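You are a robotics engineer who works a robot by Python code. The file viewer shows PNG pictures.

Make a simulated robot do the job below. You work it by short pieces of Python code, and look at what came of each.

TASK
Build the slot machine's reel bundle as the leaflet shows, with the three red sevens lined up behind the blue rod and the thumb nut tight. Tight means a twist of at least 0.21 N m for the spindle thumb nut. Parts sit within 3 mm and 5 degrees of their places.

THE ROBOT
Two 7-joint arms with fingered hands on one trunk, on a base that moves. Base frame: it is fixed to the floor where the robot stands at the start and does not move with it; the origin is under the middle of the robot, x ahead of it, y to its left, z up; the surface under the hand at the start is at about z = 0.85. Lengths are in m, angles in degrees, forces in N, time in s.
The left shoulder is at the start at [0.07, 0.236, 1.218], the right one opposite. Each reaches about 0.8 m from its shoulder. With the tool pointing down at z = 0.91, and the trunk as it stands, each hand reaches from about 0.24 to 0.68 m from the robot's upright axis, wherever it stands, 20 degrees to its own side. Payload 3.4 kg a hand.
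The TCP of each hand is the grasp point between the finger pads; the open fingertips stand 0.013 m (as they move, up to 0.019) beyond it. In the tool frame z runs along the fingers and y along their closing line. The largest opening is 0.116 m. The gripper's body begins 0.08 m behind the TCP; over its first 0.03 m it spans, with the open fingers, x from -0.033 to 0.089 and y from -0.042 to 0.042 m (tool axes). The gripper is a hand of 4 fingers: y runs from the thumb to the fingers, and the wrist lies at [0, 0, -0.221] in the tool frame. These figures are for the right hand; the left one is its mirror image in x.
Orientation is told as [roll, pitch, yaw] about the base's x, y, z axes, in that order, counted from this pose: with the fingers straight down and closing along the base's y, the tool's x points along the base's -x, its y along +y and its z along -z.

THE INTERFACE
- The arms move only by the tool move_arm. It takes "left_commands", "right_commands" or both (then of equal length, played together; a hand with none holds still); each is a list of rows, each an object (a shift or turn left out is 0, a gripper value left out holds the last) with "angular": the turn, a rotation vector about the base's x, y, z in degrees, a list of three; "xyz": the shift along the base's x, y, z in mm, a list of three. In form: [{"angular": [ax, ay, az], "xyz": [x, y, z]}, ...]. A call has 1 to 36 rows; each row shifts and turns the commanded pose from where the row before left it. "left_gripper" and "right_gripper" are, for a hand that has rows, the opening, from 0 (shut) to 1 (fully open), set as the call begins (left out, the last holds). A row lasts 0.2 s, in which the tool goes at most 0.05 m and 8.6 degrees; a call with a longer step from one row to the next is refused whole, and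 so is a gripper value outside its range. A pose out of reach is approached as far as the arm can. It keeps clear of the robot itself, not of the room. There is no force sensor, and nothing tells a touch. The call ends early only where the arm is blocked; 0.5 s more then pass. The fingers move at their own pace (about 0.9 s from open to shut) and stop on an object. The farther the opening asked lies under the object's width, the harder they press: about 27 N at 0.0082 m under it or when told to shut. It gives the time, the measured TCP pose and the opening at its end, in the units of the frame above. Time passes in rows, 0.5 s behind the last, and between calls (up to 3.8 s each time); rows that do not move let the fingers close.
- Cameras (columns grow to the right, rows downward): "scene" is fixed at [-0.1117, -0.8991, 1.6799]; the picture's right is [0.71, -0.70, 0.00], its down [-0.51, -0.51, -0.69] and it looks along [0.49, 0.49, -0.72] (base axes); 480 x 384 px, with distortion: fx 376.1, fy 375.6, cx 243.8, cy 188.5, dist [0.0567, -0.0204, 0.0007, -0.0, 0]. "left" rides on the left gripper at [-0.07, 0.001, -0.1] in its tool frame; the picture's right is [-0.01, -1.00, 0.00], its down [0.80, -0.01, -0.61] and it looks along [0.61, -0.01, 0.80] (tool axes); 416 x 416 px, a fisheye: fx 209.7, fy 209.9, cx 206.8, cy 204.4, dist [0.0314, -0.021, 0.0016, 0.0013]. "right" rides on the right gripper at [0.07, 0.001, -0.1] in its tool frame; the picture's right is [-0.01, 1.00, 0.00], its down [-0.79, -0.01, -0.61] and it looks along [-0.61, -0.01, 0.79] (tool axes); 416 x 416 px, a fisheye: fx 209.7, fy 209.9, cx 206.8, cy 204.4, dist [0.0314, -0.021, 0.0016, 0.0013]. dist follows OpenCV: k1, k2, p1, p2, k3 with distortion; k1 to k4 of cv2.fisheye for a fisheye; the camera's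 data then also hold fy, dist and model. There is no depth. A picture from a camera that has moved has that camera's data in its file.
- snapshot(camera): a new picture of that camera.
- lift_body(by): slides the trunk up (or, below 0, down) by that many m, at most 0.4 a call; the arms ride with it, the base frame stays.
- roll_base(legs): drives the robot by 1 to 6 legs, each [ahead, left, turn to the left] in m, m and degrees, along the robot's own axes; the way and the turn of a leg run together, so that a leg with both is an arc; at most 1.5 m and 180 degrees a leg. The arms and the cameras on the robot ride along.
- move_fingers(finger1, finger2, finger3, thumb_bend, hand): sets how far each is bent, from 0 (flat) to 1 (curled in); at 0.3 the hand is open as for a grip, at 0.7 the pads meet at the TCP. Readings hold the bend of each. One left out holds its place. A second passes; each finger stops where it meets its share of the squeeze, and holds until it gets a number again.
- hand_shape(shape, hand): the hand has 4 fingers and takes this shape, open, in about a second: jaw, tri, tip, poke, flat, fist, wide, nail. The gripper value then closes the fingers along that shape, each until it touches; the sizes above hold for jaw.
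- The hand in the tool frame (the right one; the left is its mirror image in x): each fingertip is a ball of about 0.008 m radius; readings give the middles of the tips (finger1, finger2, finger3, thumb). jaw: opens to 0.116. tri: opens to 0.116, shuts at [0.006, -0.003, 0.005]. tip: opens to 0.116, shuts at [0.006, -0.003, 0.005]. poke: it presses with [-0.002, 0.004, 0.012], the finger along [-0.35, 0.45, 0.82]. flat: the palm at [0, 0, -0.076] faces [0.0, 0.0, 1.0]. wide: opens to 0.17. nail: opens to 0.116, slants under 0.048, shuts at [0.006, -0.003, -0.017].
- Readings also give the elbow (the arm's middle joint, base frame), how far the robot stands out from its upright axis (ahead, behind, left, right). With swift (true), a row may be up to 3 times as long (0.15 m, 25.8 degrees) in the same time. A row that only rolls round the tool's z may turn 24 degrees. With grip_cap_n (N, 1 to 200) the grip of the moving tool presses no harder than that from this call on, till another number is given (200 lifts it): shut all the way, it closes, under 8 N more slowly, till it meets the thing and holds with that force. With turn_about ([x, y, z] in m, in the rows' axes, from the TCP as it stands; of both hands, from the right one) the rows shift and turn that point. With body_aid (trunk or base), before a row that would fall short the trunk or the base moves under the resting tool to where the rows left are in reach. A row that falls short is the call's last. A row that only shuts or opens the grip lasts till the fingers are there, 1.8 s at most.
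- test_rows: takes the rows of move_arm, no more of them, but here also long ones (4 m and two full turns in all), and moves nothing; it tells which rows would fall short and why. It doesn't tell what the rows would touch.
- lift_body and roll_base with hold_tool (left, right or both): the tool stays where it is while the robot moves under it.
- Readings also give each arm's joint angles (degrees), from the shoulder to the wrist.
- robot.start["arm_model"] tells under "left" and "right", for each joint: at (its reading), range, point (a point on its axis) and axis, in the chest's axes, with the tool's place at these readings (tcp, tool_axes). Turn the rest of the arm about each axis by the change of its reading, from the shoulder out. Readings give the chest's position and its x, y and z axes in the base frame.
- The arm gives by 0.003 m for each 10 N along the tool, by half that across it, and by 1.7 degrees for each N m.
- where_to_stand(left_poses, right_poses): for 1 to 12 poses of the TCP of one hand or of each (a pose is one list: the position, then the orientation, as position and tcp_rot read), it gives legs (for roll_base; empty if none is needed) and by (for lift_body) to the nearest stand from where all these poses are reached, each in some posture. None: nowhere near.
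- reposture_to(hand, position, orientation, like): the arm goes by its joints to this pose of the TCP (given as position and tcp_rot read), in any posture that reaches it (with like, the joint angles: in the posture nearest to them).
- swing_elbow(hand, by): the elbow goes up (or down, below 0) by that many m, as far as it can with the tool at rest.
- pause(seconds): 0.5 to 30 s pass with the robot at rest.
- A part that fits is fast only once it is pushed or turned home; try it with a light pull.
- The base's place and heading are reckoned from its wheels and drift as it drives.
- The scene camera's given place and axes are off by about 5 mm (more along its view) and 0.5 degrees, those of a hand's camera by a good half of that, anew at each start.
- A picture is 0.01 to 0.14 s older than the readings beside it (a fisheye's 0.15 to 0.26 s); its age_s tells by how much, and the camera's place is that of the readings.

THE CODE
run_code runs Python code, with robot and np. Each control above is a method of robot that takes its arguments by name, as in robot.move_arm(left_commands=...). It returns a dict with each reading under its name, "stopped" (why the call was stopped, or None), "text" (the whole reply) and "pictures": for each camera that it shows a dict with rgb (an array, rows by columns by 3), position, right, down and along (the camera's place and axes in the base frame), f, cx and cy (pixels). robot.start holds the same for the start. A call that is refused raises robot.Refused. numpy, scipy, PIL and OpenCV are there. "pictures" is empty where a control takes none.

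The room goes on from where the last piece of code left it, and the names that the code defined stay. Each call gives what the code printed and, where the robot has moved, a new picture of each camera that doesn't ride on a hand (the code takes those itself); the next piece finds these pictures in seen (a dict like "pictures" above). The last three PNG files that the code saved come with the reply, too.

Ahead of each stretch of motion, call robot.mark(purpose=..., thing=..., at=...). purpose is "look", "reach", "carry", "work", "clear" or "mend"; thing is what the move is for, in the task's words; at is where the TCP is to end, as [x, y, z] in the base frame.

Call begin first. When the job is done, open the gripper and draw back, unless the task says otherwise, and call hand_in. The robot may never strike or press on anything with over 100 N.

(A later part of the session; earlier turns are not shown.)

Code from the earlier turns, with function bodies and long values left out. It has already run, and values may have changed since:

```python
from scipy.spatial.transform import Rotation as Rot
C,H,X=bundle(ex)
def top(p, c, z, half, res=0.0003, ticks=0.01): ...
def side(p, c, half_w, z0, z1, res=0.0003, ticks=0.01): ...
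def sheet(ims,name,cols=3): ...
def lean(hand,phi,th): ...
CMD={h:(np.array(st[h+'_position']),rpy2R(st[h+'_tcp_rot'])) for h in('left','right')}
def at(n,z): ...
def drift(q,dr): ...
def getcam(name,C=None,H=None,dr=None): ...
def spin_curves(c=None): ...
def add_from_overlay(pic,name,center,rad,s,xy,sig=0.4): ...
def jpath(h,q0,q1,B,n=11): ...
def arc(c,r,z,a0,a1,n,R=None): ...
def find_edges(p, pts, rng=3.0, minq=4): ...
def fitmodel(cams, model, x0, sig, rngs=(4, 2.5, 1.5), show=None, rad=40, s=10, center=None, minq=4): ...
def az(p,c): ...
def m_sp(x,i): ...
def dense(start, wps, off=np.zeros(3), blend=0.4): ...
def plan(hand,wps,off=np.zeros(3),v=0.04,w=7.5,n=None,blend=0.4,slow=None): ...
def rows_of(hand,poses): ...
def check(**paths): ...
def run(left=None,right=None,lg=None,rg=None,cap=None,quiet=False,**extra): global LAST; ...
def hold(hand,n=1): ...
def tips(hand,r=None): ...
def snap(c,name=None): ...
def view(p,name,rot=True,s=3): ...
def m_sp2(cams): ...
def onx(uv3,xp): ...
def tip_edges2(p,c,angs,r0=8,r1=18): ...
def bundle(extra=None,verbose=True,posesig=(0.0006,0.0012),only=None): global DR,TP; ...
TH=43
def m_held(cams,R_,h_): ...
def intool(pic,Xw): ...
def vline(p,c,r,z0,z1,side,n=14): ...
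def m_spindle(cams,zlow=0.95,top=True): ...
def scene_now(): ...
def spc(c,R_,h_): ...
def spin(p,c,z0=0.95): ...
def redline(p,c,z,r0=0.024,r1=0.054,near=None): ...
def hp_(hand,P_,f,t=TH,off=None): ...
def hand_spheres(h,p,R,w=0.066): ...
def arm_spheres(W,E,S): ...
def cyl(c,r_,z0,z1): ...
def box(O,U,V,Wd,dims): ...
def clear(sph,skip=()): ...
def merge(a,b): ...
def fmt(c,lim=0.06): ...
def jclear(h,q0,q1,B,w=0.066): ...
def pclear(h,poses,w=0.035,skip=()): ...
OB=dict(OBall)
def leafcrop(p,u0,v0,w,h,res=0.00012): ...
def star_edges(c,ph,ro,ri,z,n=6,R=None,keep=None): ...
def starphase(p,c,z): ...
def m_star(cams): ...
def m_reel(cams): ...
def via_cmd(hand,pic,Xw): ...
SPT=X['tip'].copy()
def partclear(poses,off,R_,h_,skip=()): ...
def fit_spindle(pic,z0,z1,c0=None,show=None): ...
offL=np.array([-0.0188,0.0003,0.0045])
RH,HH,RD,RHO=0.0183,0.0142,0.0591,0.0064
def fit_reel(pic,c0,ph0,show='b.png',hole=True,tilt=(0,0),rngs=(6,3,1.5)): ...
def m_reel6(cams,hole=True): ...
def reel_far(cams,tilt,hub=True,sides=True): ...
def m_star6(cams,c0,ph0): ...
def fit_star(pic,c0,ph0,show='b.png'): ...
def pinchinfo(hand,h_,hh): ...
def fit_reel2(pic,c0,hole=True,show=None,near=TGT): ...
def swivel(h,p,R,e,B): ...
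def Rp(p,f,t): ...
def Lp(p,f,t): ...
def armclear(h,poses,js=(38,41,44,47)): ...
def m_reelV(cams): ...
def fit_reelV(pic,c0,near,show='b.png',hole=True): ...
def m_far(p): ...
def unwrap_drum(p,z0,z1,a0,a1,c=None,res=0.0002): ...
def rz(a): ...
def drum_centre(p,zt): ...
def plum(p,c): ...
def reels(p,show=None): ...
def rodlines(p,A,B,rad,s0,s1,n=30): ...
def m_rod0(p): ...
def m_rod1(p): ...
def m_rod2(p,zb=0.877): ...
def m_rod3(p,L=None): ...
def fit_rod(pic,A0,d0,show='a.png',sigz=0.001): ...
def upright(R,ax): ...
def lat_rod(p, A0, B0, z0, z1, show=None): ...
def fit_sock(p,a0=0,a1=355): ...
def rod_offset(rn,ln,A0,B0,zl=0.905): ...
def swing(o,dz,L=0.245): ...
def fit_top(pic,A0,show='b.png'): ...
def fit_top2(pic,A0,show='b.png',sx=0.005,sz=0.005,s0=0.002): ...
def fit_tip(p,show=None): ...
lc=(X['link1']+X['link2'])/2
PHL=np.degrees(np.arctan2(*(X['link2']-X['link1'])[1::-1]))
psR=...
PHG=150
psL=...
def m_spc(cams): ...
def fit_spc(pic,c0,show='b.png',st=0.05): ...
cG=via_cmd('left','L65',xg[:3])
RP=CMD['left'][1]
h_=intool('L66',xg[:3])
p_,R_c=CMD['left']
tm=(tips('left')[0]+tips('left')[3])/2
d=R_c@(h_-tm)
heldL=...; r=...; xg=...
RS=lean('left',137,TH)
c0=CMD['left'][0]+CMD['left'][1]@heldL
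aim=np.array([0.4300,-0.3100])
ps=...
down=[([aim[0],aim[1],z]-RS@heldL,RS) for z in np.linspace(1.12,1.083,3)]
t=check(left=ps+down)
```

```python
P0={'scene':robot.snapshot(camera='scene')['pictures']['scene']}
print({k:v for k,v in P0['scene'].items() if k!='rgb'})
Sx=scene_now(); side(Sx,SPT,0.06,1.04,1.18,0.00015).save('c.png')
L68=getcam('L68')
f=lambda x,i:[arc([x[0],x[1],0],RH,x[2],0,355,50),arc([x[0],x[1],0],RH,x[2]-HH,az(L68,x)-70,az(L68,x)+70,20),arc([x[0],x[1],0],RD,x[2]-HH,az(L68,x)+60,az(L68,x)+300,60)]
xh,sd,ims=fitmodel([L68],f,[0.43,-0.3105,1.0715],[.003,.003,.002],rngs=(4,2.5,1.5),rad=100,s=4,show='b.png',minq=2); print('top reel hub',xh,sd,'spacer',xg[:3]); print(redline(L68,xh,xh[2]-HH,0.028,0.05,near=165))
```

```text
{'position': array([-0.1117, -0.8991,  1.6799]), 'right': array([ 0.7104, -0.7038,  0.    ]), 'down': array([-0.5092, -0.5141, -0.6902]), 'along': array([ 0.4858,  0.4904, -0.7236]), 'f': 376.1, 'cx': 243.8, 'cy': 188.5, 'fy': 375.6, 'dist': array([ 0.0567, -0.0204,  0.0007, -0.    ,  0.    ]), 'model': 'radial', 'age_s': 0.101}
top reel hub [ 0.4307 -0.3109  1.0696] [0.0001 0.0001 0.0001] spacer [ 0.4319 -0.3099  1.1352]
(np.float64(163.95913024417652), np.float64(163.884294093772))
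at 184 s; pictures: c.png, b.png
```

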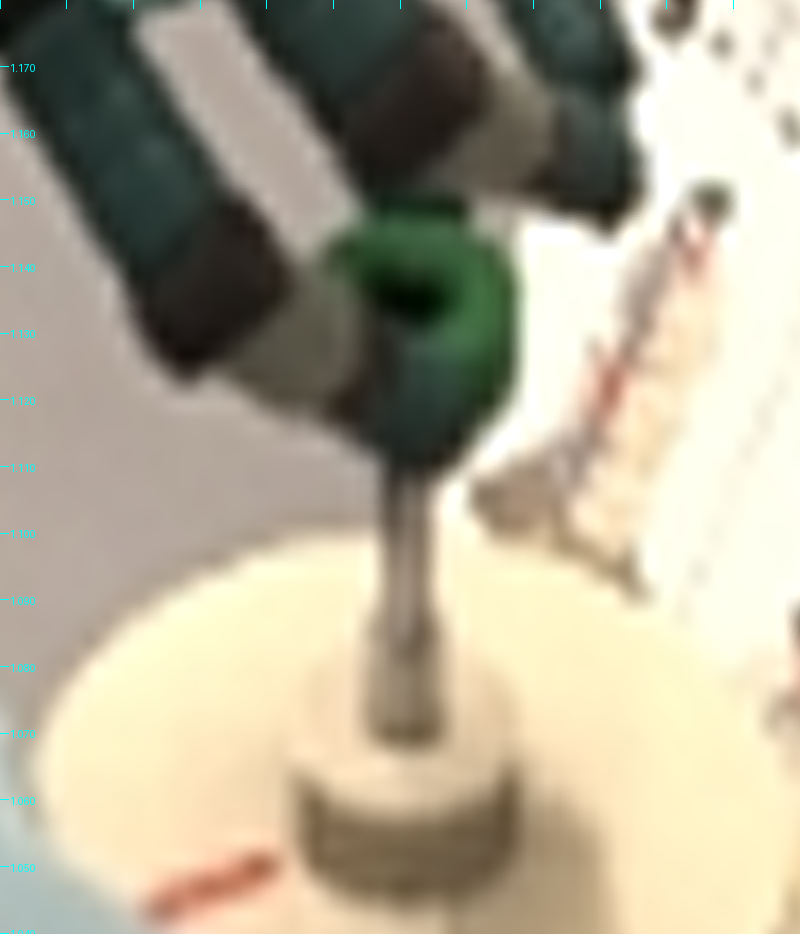

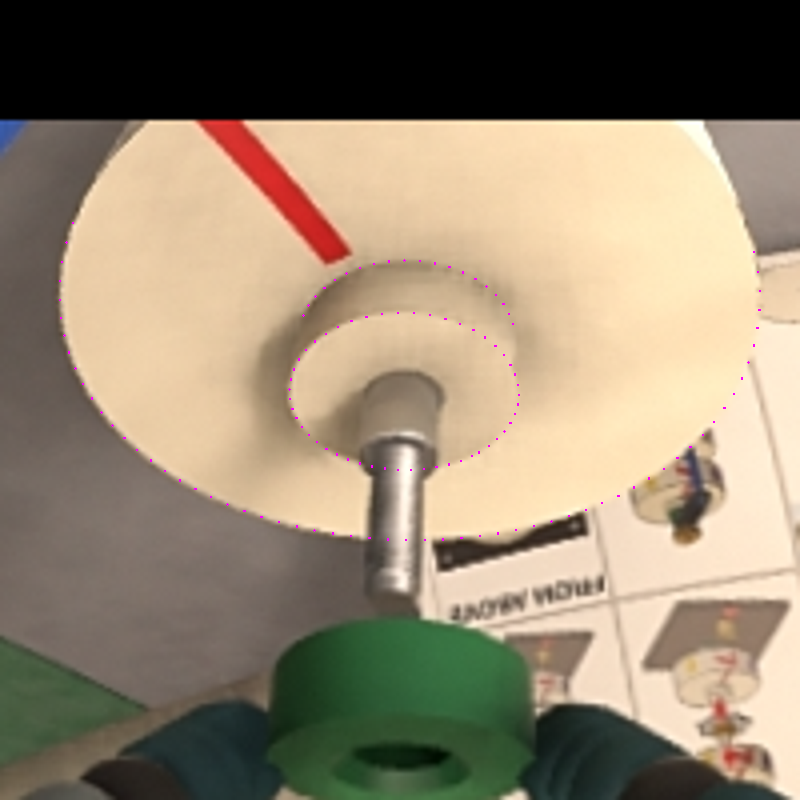

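```python
heldL=intool('L68',xg[:3]); cur=CMD['left'][0]+CMD['left'][1]@heldL; aim=cur[:2]+[-0.0014,-0.0011]; zs=cur[2]-0.0532
ps=plan('left',[([aim[0],aim[1],cur[2]-0.008],RS,0.1),([aim[0],aim[1],zs],RS)],heldL,v=0.012,slow=((0,0.008),(0.014,0.005)))
r=run(left=ps); print(tips('left'))
view(snap('left','L69'),'a.png'); xg=fit_spc('L69',CMD['left'][0]+CMD['left'][1]@heldL)
side(getcam('L69'),SPT,0.04,1.04,1.125,0.0001).save('c.png')
```

```text
left rows 8 err mm [-0.8  0.   0.6] deg [ 0.1  0.1 -0. ] open 0.0231 q [65.0, 33.2, -88.3, 121.8, 32.5, -62.1, -36.2] chest z 1.3699
[[-0.0198  0.026   0.005 ]
 [ 0.0192  0.0125  0.0029]
 [ 0.0198 -0.0135  0.0026]
 [-0.018  -0.0204  0.0043]]
spacer [ 0.4296 -0.3096  1.0834] tilt [0.1 0.5] [0.0002 0.0003 0.0002] tool [-0.0177  0.003   0.0018]
at 186 s; pictures: scene, a.png, b.png, c.png
```

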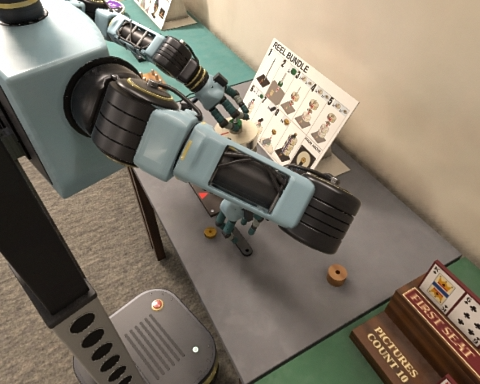

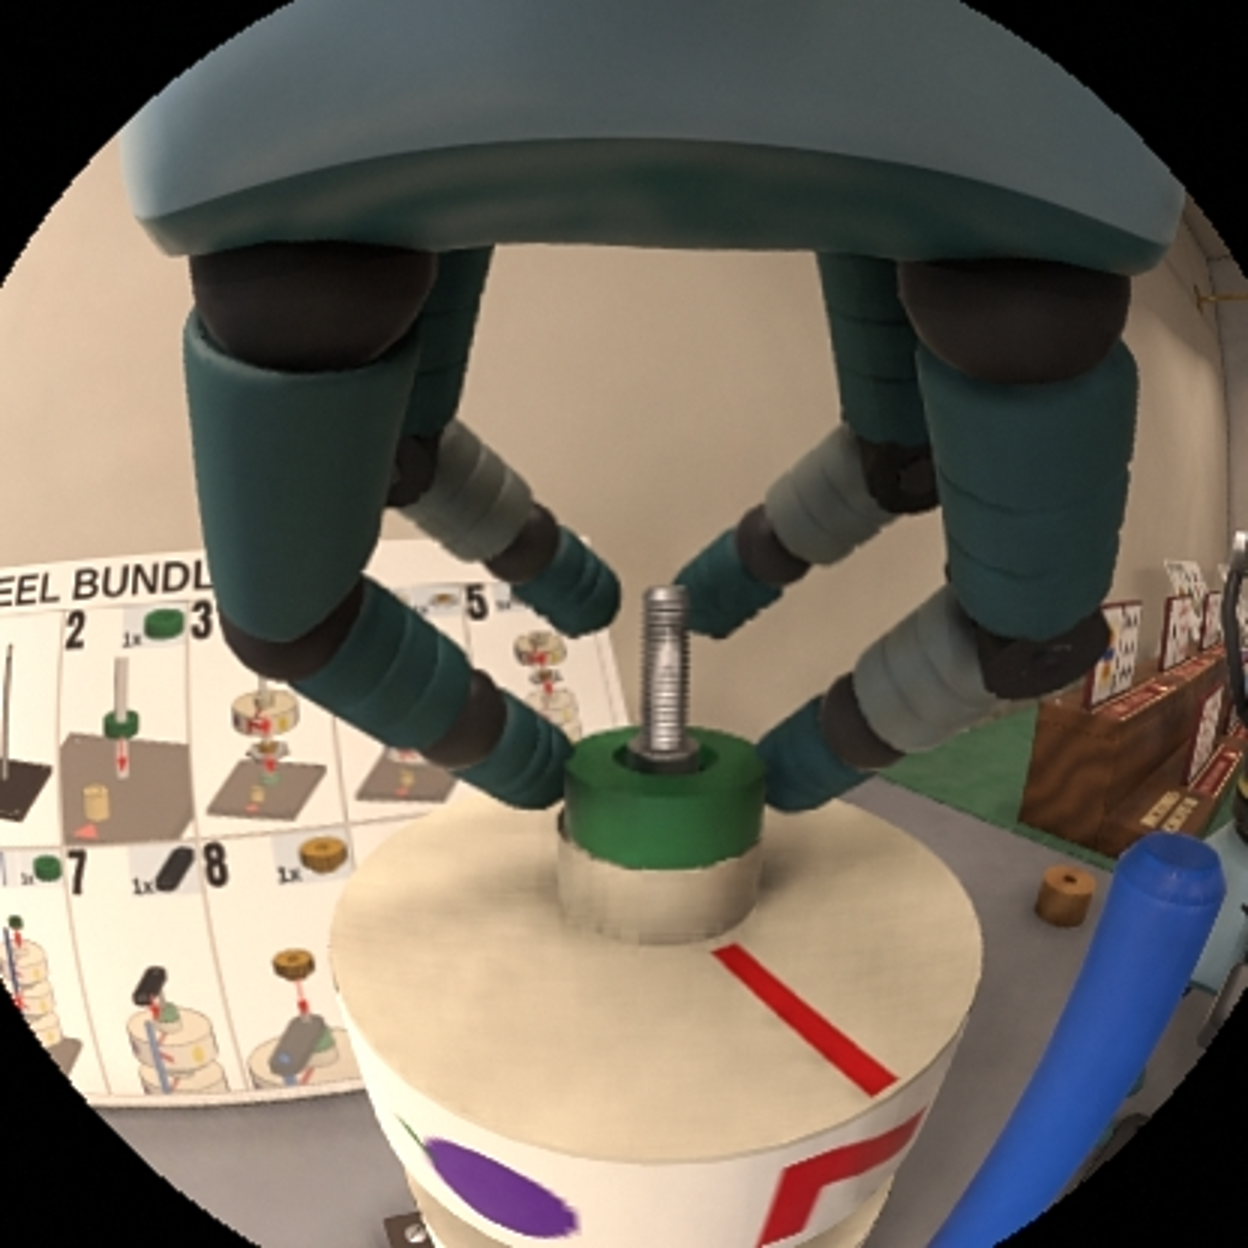

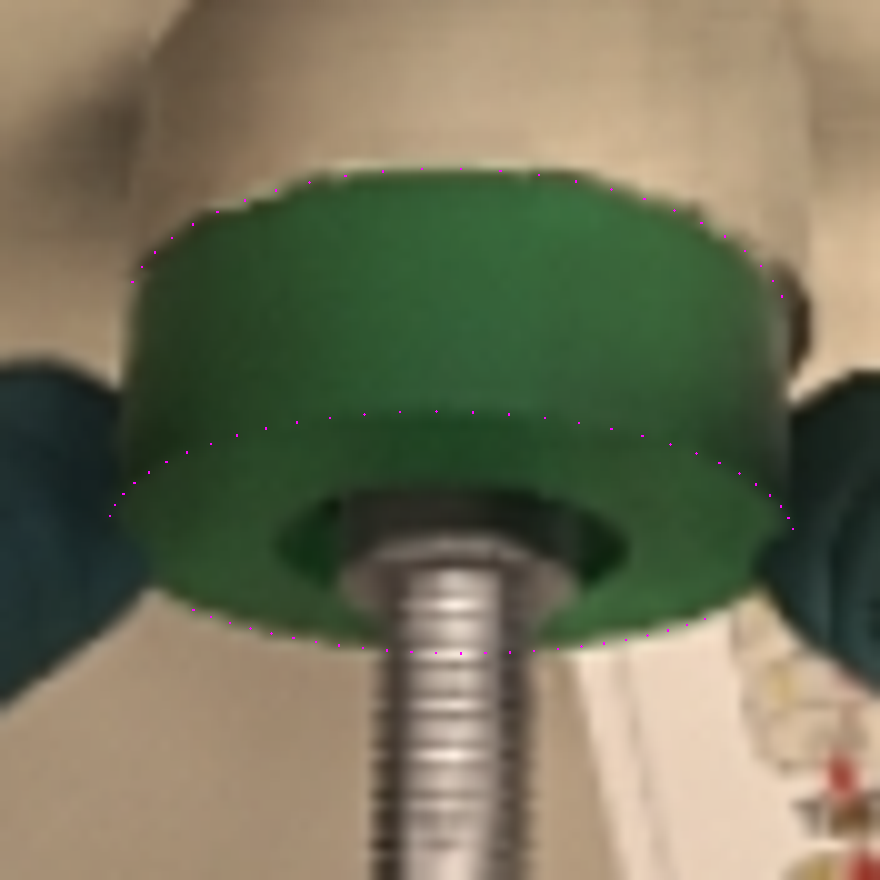

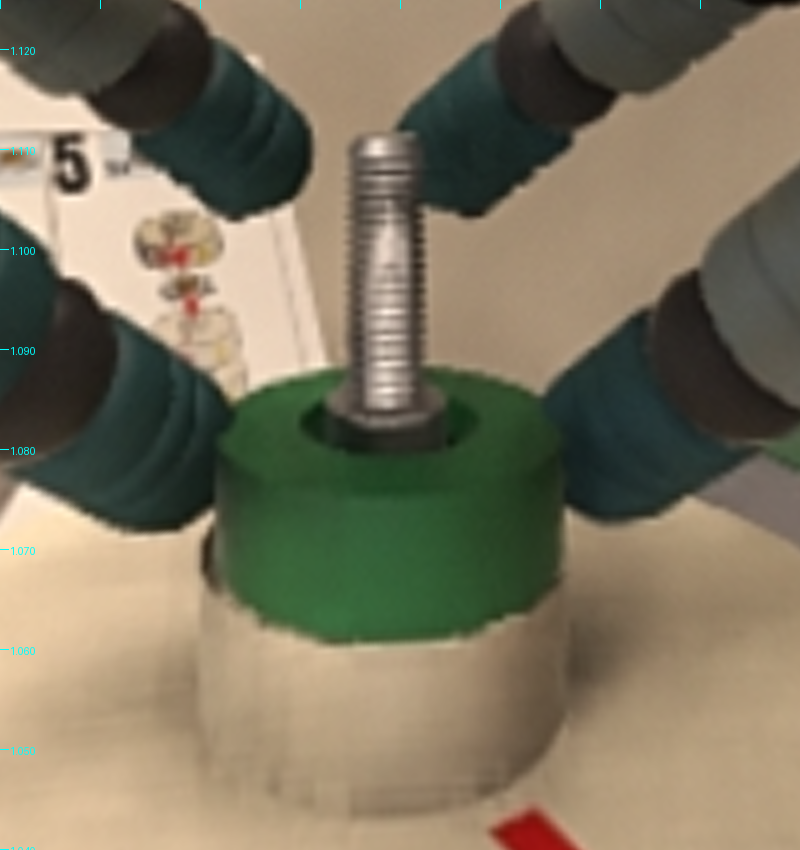

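```python
OB['hub']=cyl(SPT,0.0183,1.05,1.0835)
c0=CMD['left'][0]+CMD['left'][1]@offL; zt_=CMD['left'][1][:,2]
ps=plan('left',[(c0-zt_*0.07+[0.008,0.008,0],CMD['left'][1],0.3),([0.405,-0.19,1.13],lean('left',110,TH)),([0.432,-0.150,1.078],lean('left',80,TH))],offL,v=0.04,slow=((0.01,0.015),(0,0.02)))
print(len(ps),pclear('left',ps,0.036),'|',pclear('left',ps[4:],0.05)); t=check(left=ps); print(t)
if 'every row' in t:
    p_,R_c=CMD['left']
    robot.mark(purpose='clear',thing='second green spacer',at=[float(v) for v in ps[-1][0]])
    r=run(left=hold('left',3),lg=0.48,cap=200); print(tips('left'))
    if r['left_opening']>0.05:
        r=run(left=ps); view(snap('left','L70'),'a.png'); reels(getcam('L70'))
```

```text
12 hub 5 (tip), spindle 16 (tip), stack 19 (tip), rod 24 (finger) | rod 31 (tip), spindle 57 (tip)
every row is in reach
left rows 3 err mm [-0.3  0.   0. ] deg [ 0.1  0.1 -0. ] open 0.0551 q [65.0, 33.2, -88.4, 121.8, 32.4, -62.1, -36.1] chest z 1.3698
[[-0.0194  0.0359  0.0039]
 [ 0.0191  0.0343  0.0042]
 [ 0.0192 -0.0353  0.004 ]
 [-0.0179 -0.0359  0.0031]]
left rows 12 err mm [-0.   0.8 -0.2] deg [ 0.1  0.1 -0.2] open 0.0555 q [67.6, 58.5, -82.9, 103.5, 115.6, -59.6, -158.7] chest z 1.3719
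[ 0.4289 -0.3132  0.9234] plum 113.3
[ 0.4291 -0.3135  0.9901] plum 116.1
[ 0.4305 -0.31    1.0584] plum 114.4
at 191 s; pictures: scene, a.png
```

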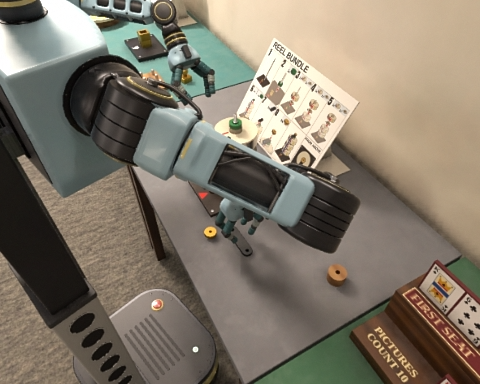

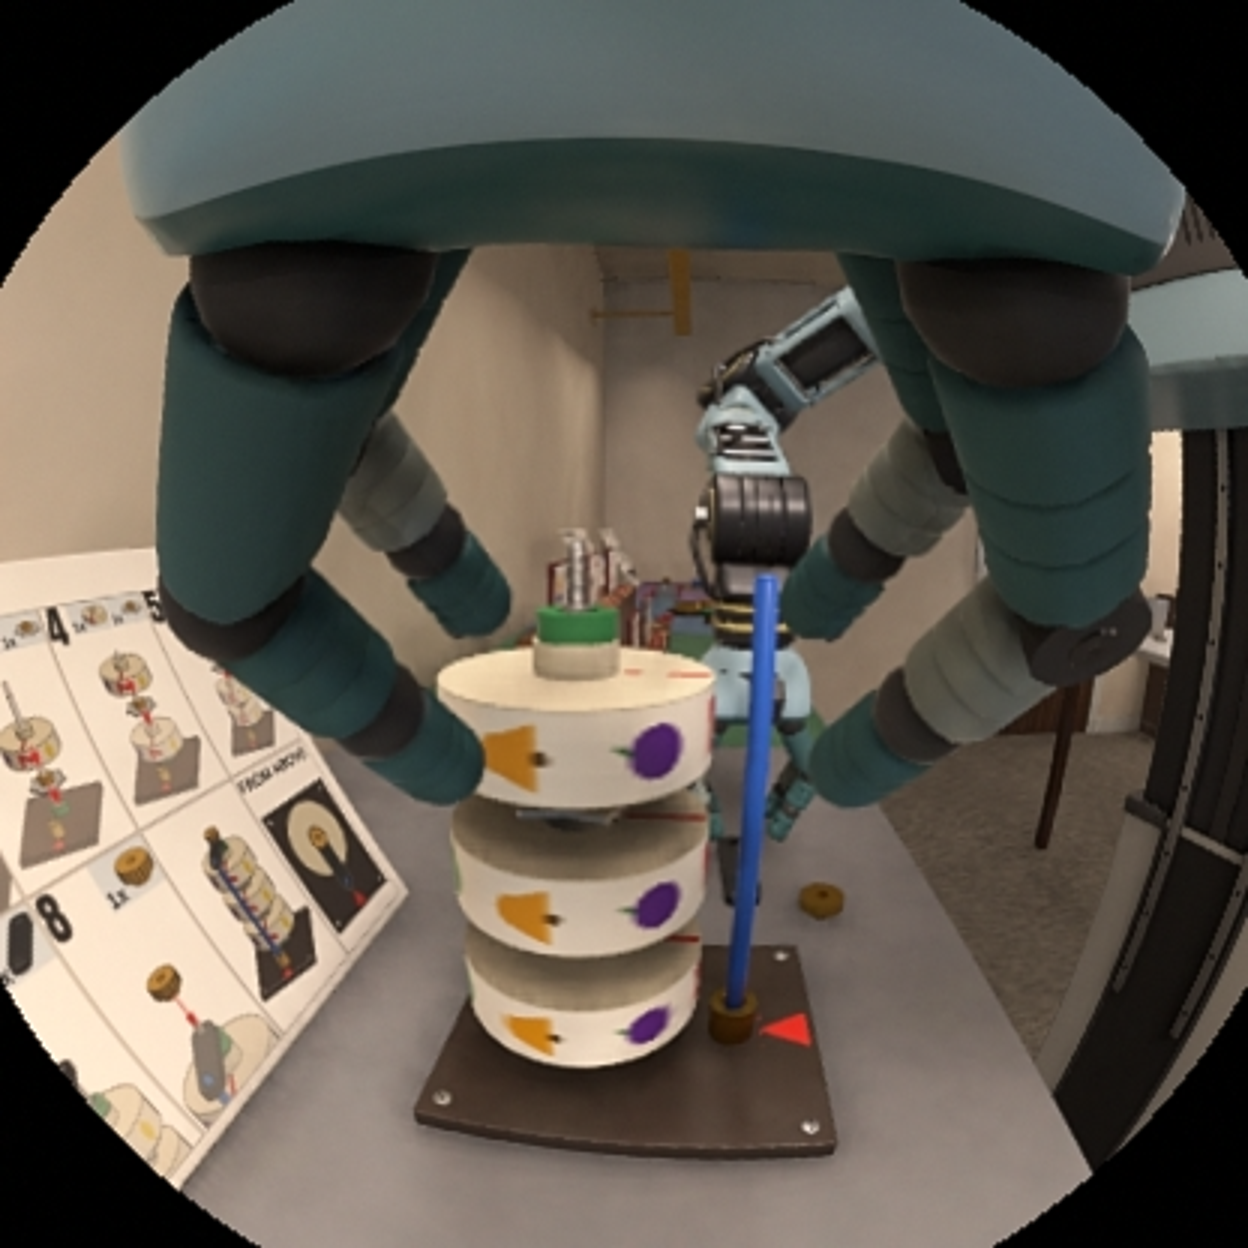

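```python
snap('right','R70'); R70=getcam('R70')
def link_curves(p,x,W=0.013,D=0.039,RB=0.0062,RS_=0.0047,skip=0.0):
    c=np.array(x[:3]); Rt=Rot.from_euler('z',x[3],degrees=True).as_matrix()@Rot.from_rotvec([x[4],x[5],0]).as_matrix()
    s=np.linspace(-D,D,40); s=s[np.abs(np.abs(s)-0.019)>skip] if skip else s; o=[]
    for sg in(1,-1): o.append(np.stack([s,np.full(len(s),sg*W),0*s],1))
    def ar(cx,r,a0,a1,n,z=0): t=np.radians(np.linspace(a0,a1,n)); return np.stack([cx+r*np.cos(t),r*np.sin(t),0*t+z],1)
    o+=[ar(-D,W,95,265,20),ar(D,W,-85,85,20),ar(D,RB,0,350,24),ar(-D,RS_,0,350,20)]
    return [c+q@Rt.T for q in o]
f=lambda x,i:link_curves(R70,[x[0],x[1],x[2],x[3],0,0],x[4],x[5],x[6],x[7])
xl,sd,ims=fitmodel([R70],f,list(lc)+[PHL,0.013,0.039,0.0062,0.0047],[.004,.004,.002,3,.001,.0002,.001,.001],rngs=(5,3,1.5),rad=72,s=7,show='a.png',minq=2); print(xl,sd)
sheet([top(R70,lc+np.array([np.cos(np.radians(PHL)),np.sin(np.radians(PHL)),0])*k*0.039,0.8565,0.018,0.00006,0.005) for k in(1,-1)]+[top(R70,X['nut'],0.8635,0.027,0.00009,0.005)],'b.png',3)
sheet([side(getcam(n),lc+np.array([np.cos(np.radians(PHL)),np.sin(np.radians(PHL)),0])*k,0.03,0.835,0.885,0.0001,0.005) for n,k in(('R54',-0.052),('R44',-0.052),('L48',0.052),('R29',0))],'c.png',2)
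```

```text
[ 0.2906 -0.4684  0.8579 76.6367  0.0142  0.039   0.0059  0.0045] [0.0001 0.0004 0.0008 0.0663 0.0001 0.0002 0.0001 0.0001]
at 191 s; pictures: a.png, b.png, c.png
```

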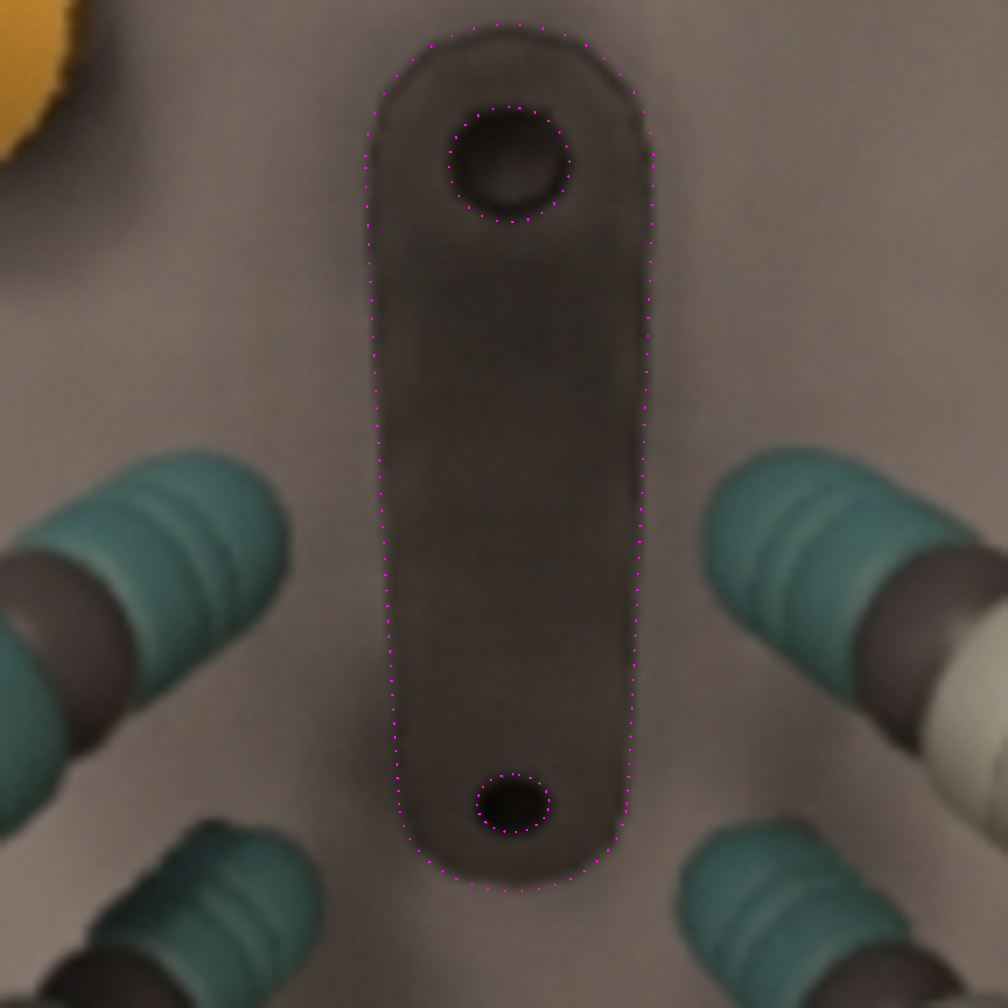

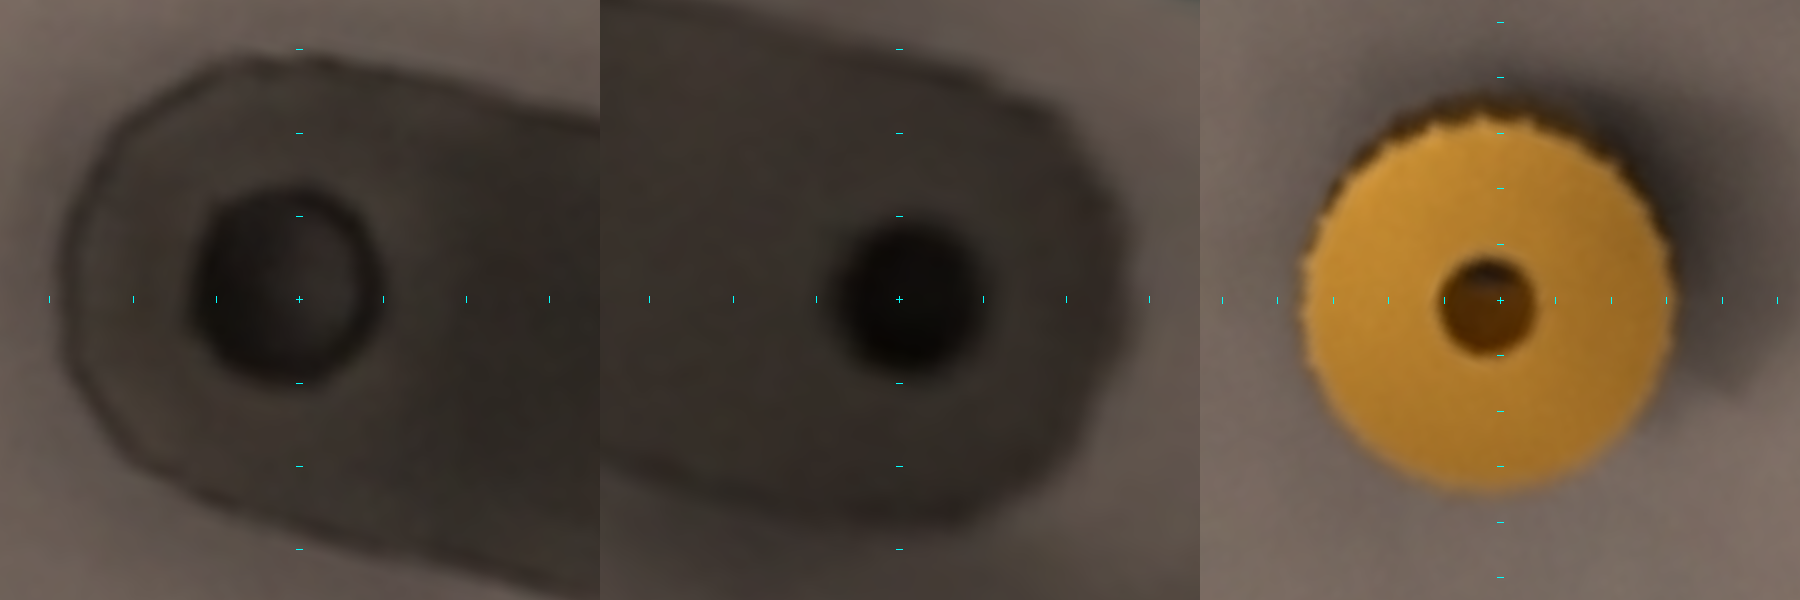

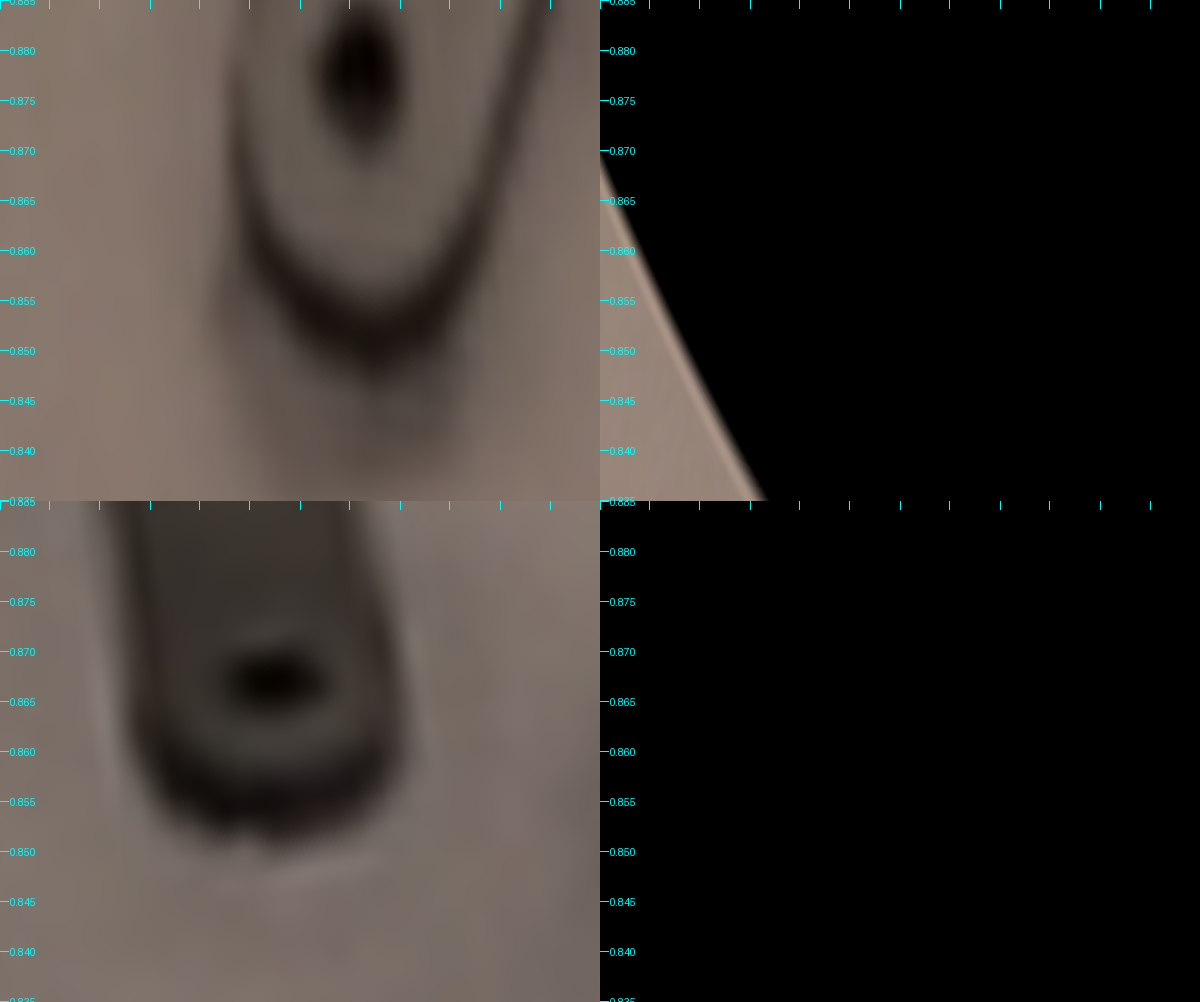

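```python
cL=via_cmd('right','R70',[xl[0],xl[1],xl[2]]); uL=np.array([np.cos(np.radians(xl[3])),np.sin(np.radians(xl[3])),0]); print(cL)
robot.mark(purpose='reach',thing='link',at=[float(v) for v in cL+uL*0.005])
LAST=r=robot.hand_shape(shape='nail',hand='right'); print(tips('right'),r['right_opening'])
RP=lean('right',xl[3],0); g=cL+uL*0.005
ps=plan('right',[([g[0],g[1],0.880],RP)],v=0.008,n=5)
r=run(right=ps,rg=0.34,cap=200); print(tips('right'),r['right_bend'])
view(snap('right','R71'),'a.png')
```

```text
[ 0.2915 -0.4683  0.8585]
[[ 0.019   0.0657  0.006 ]
 [-0.0189  0.0644  0.0048]
 [-0.0185 -0.0648  0.005 ]
 [ 0.0194 -0.0645  0.0051]] 0.1142
right rows 5 err mm [ 0.6 -0.6 -0.2] deg [-0.1  0.1  0.2] open 0.0241 q [51.3, 54.4, -103.2, 116.6, 45.7, -64.1, 88.8] chest z 1.3719
[[ 0.0196  0.0174 -0.0177]
 [-0.0181  0.0176 -0.019 ]
 [-0.0197 -0.0176 -0.0183]
 [ 0.0188 -0.0206 -0.0176]] [0.68, 0.69, 0.68, 0.48]
at 194 s; pictures: scene, a.png
```

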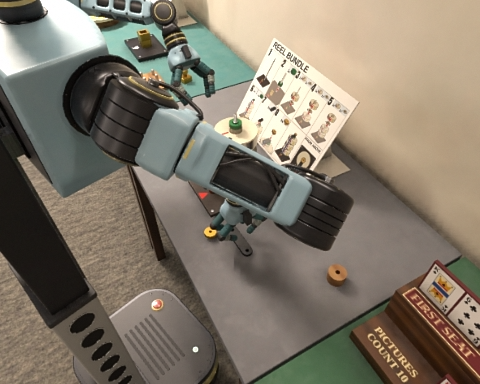

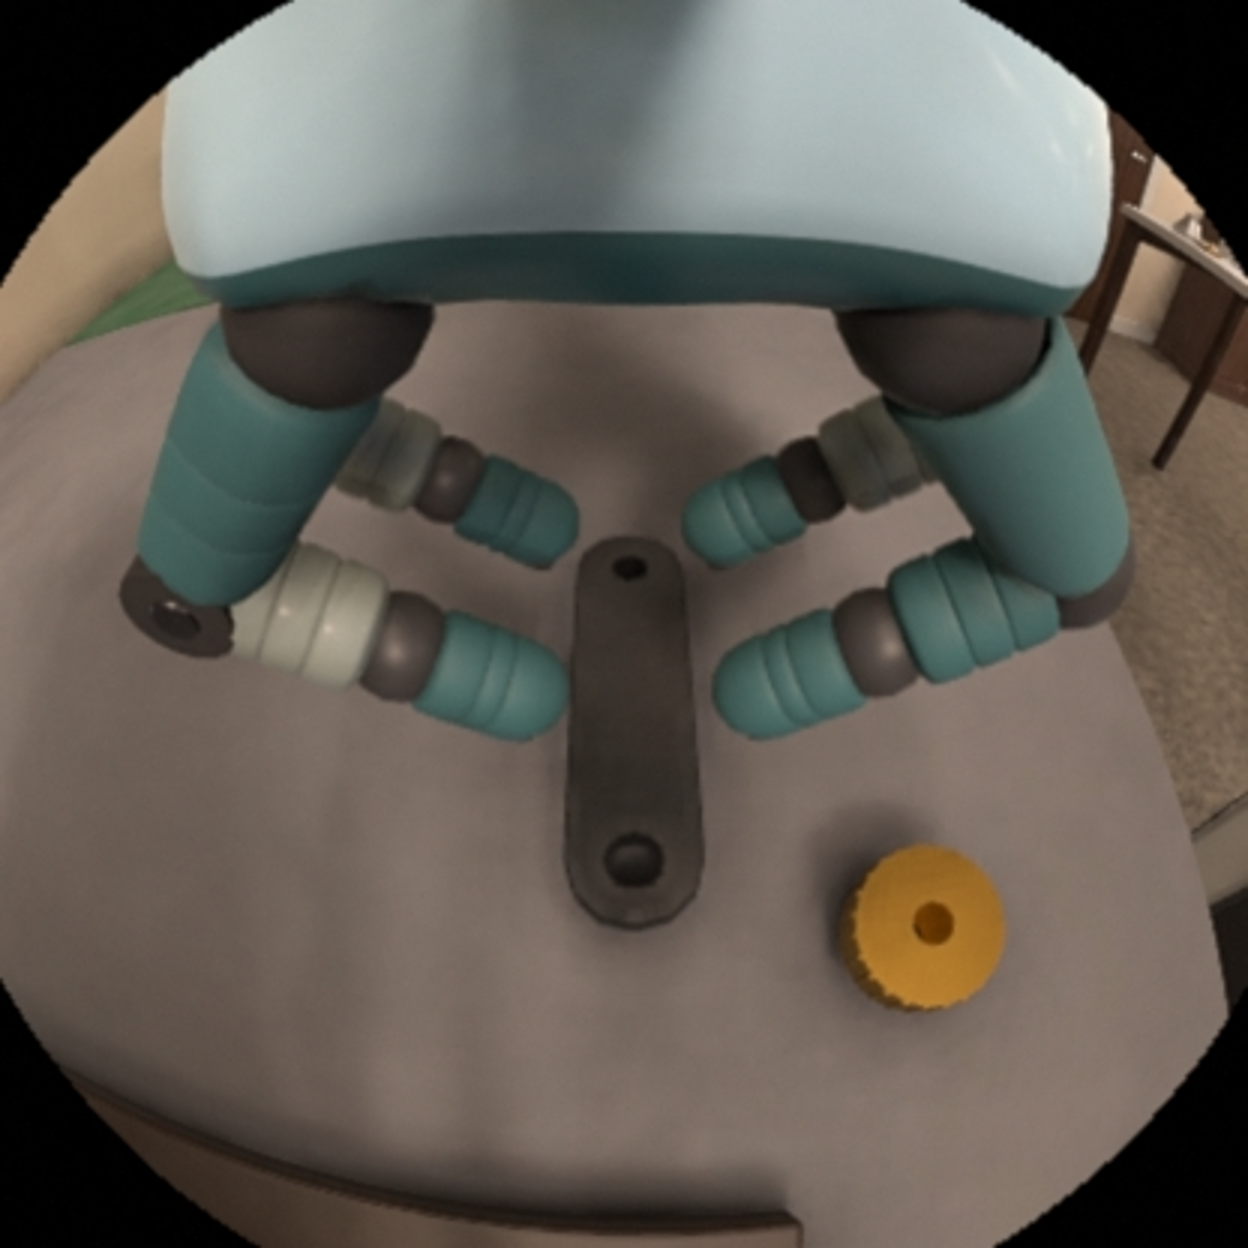

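```python
r=robot.snapshot(camera='right'); print(r['text'][:1500])
view(r['pictures']['right'],'a.png')
```

```text
taken
at 194 s; pictures: a.png
```

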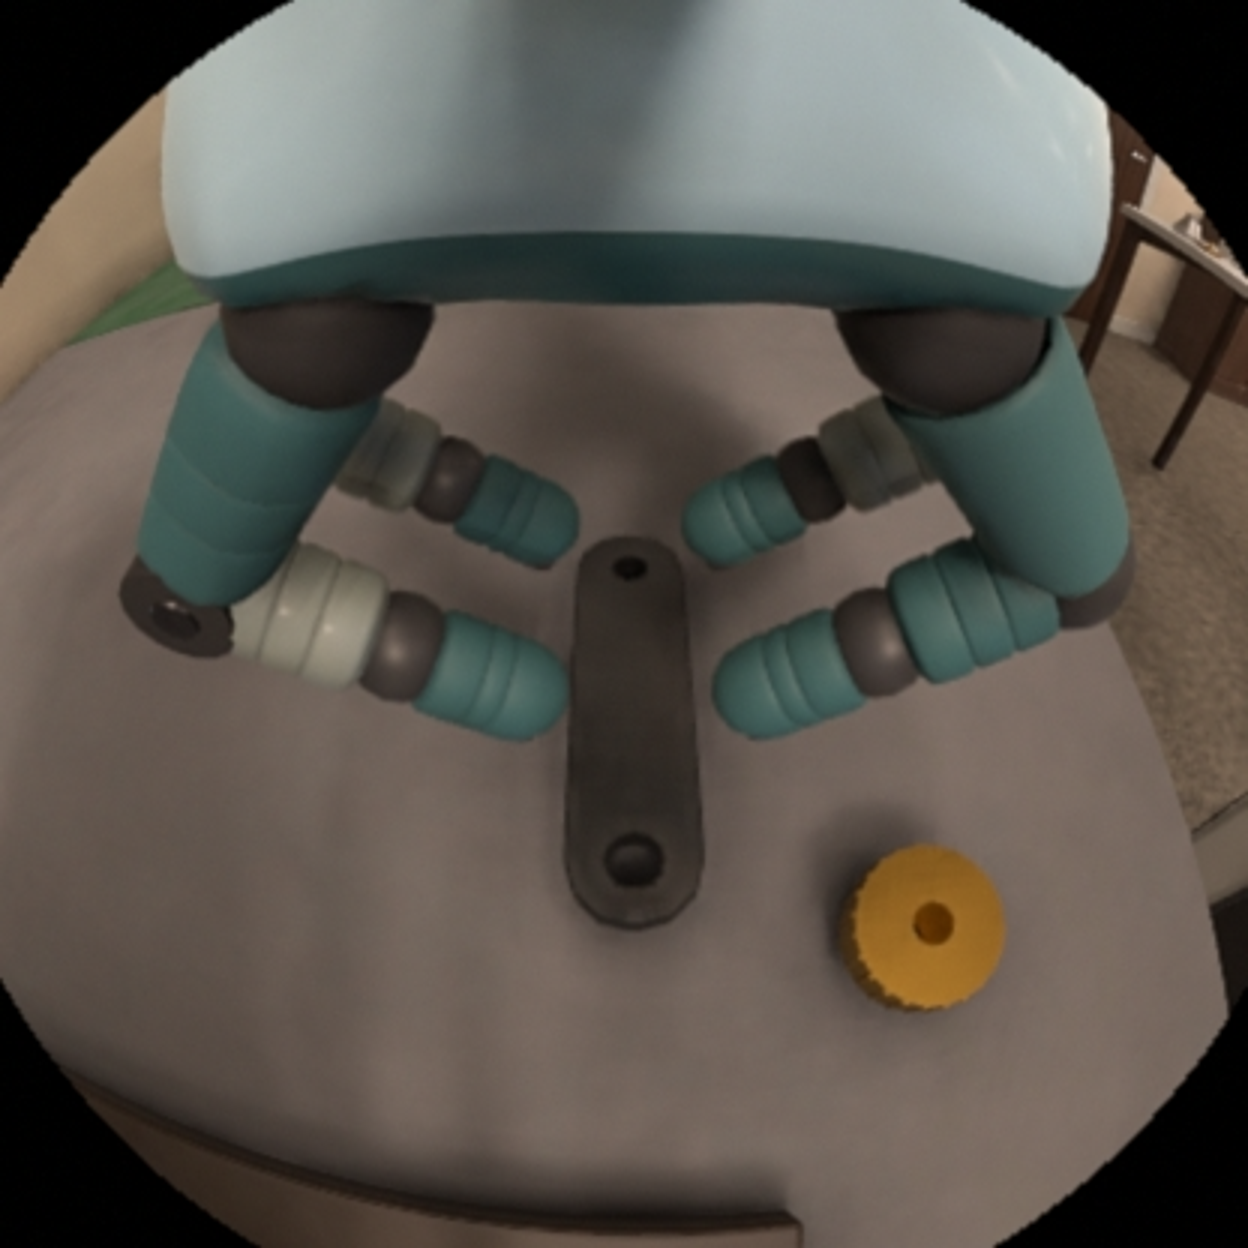

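```python
ps=plan('right',[([g[0]-0.0006,g[1]+0.0003,0.860],RP)],v=0.007,n=3)
r=run(right=ps,rg=0.50); print(tips('right'),r['right_bend'])
view(snap('right','R72'),'a.png'); R72=getcam('R72')
def fit_link(pic,x0,show='b.png',st=0.003,skip=0.012,rngs=(5,3,1.5),sz=0.002):
    p=getcam(pic); f=lambda x,i:link_curves(p,x,0.0142,0.039,0.0059,0.0045,skip)
    x,sd,ims=fitmodel([p],f,x0,[.004,.004,sz,3,st,st],rngs=rngs,rad=100,s=5,show=show,minq=2)
    print('link',x[:3],'az %.1f'%x[3],'roll, pitch',np.round(np.degrees(x[4:6]),1),sd[:3],'tool',intool(pic,x[:3])); return x
xk=fit_link('R72',list(xl[:4])+[0,0])
```

```text
right rows 4 err mm [-0.2 -1.6 -0.6] deg [-0.1  0.1  0.2] open 0.0577 q [49.3, 52.6, -103.6, 112.7, 44.3, -61.7, 88.5] chest z 1.3719
[[ 0.019   0.037  -0.0074]
 [-0.018   0.0361 -0.0071]
 [-0.0188 -0.0369 -0.0082]
 [ 0.0186 -0.0367 -0.0079]] [0.51, 0.51, 0.51, 0.48]
link [ 0.2904 -0.4686  0.8564] az 76.7 roll, pitch [0. 0.] [0.     0.0001 0.0002] tool [-0.005  -0.0001  0.0033]
at 195 s; pictures: scene, a.png, b.png
```

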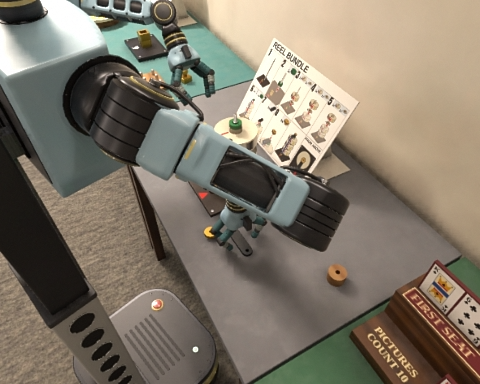

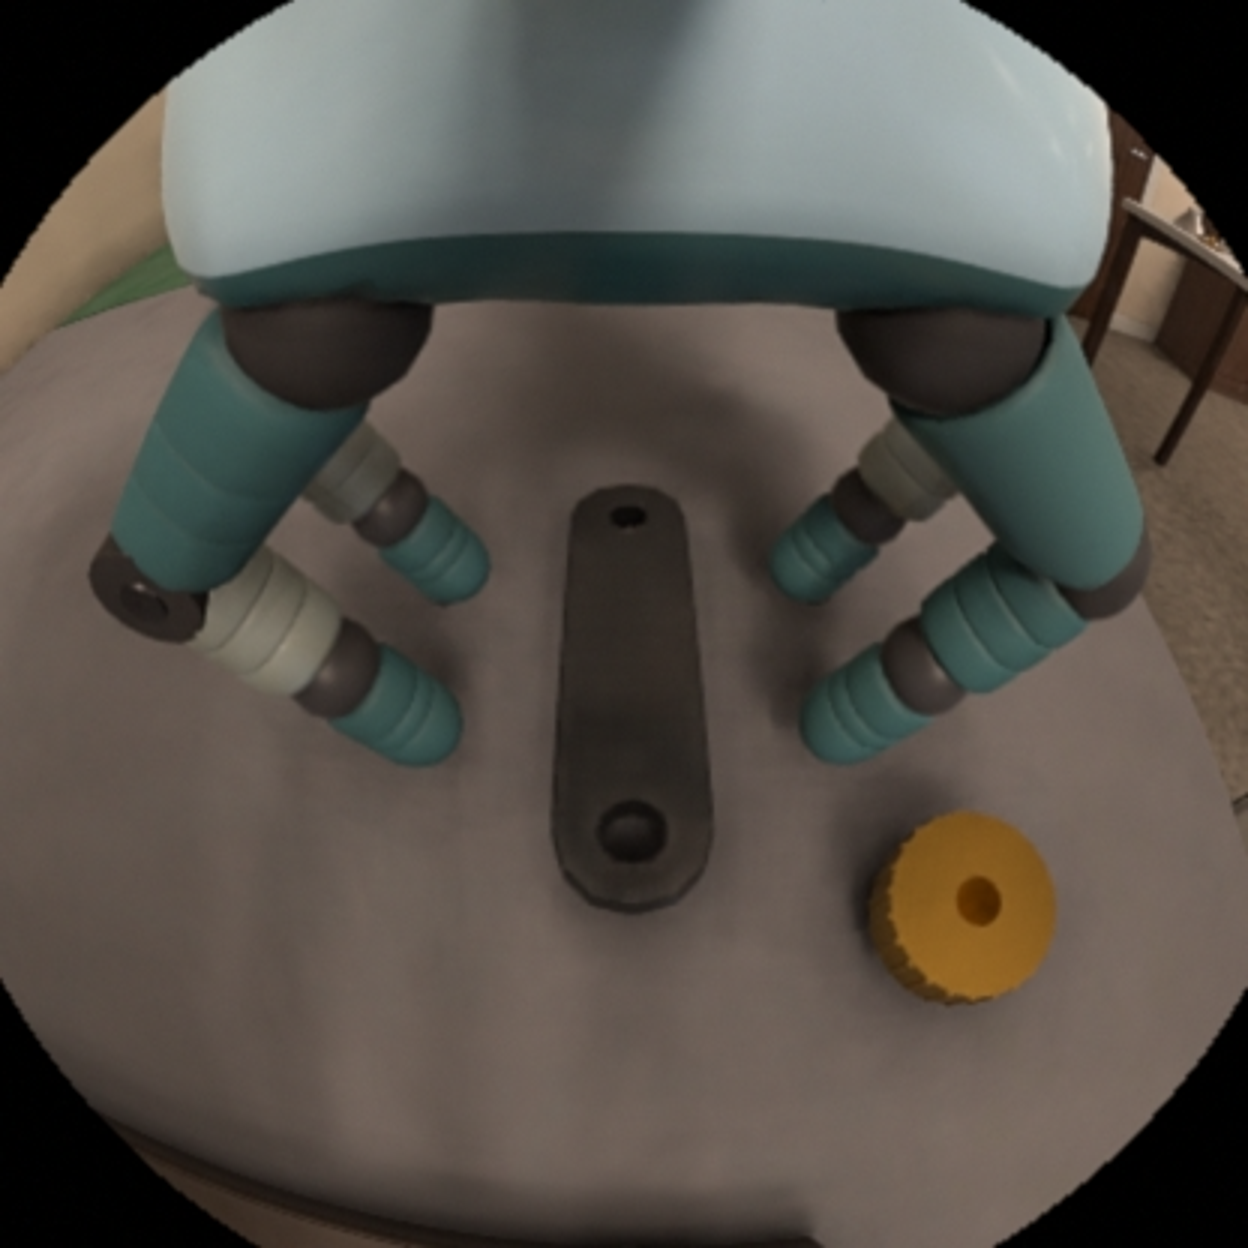

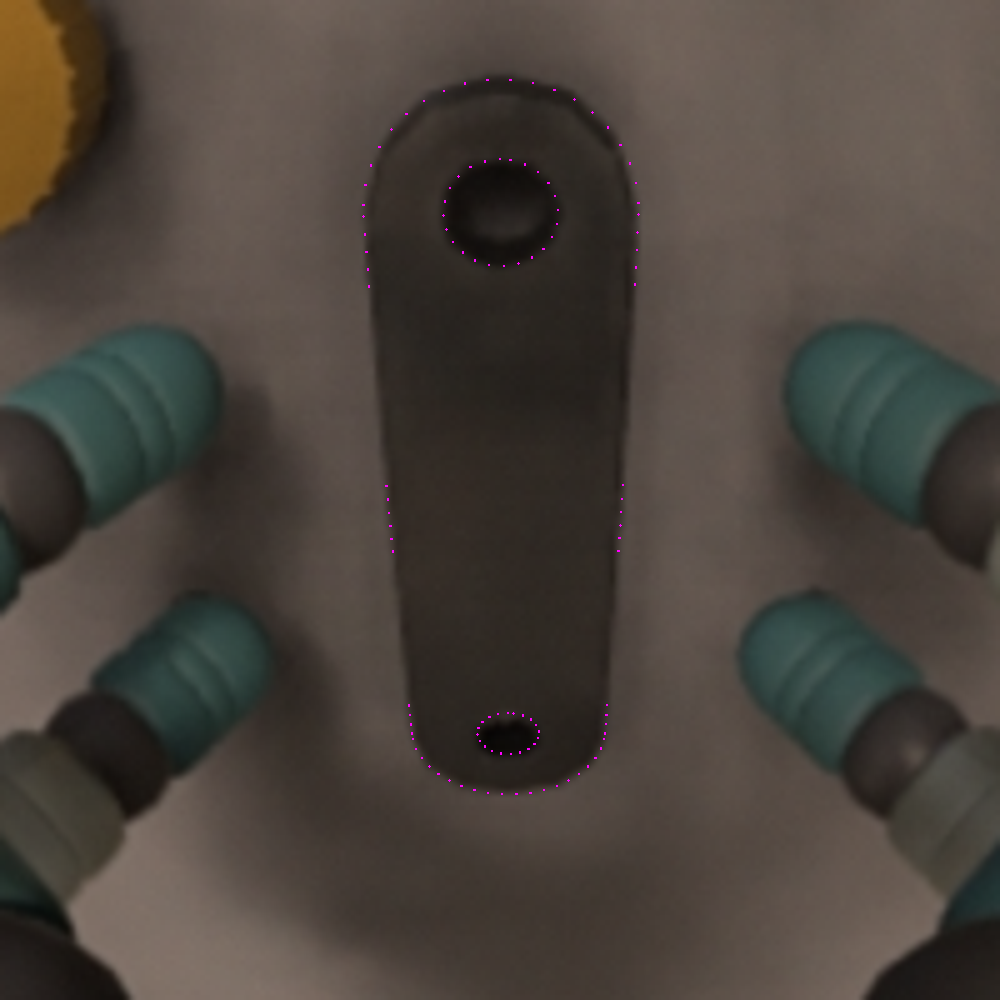

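```python
p_,R_c=CMD['right']
r=run(right=[(p_+[0,0,-dz],R_c) for dz in(0.001,0.003,0.007)],rg=0.37); print(tips('right'),r['right_bend'])
view(snap('right','R73'),'a.png'); xk=fit_link('R73',xk,None)
```

```text
right rows 3 err mm [ 1.2 -0.8  0.6] deg [-0.1  0.1  0.2] open 0.0435 q [48.6, 51.9, -103.7, 111.4, 43.9, -61.0, 88.5] chest z 1.3719
[[ 0.0189  0.0258 -0.0144]
 [-0.019   0.0255 -0.0151]
 [-0.0189 -0.0251 -0.0149]
 [ 0.019  -0.0266 -0.0148]] [0.6, 0.6, 0.6, 0.48]
link [ 0.2903 -0.4679  0.8578] az 76.6 roll, pitch [-0. -0.] [0.     0.0001 0.0002] tool [-0.0048 -0.0009 -0.0047]
at 196 s; pictures: scene, a.png
```

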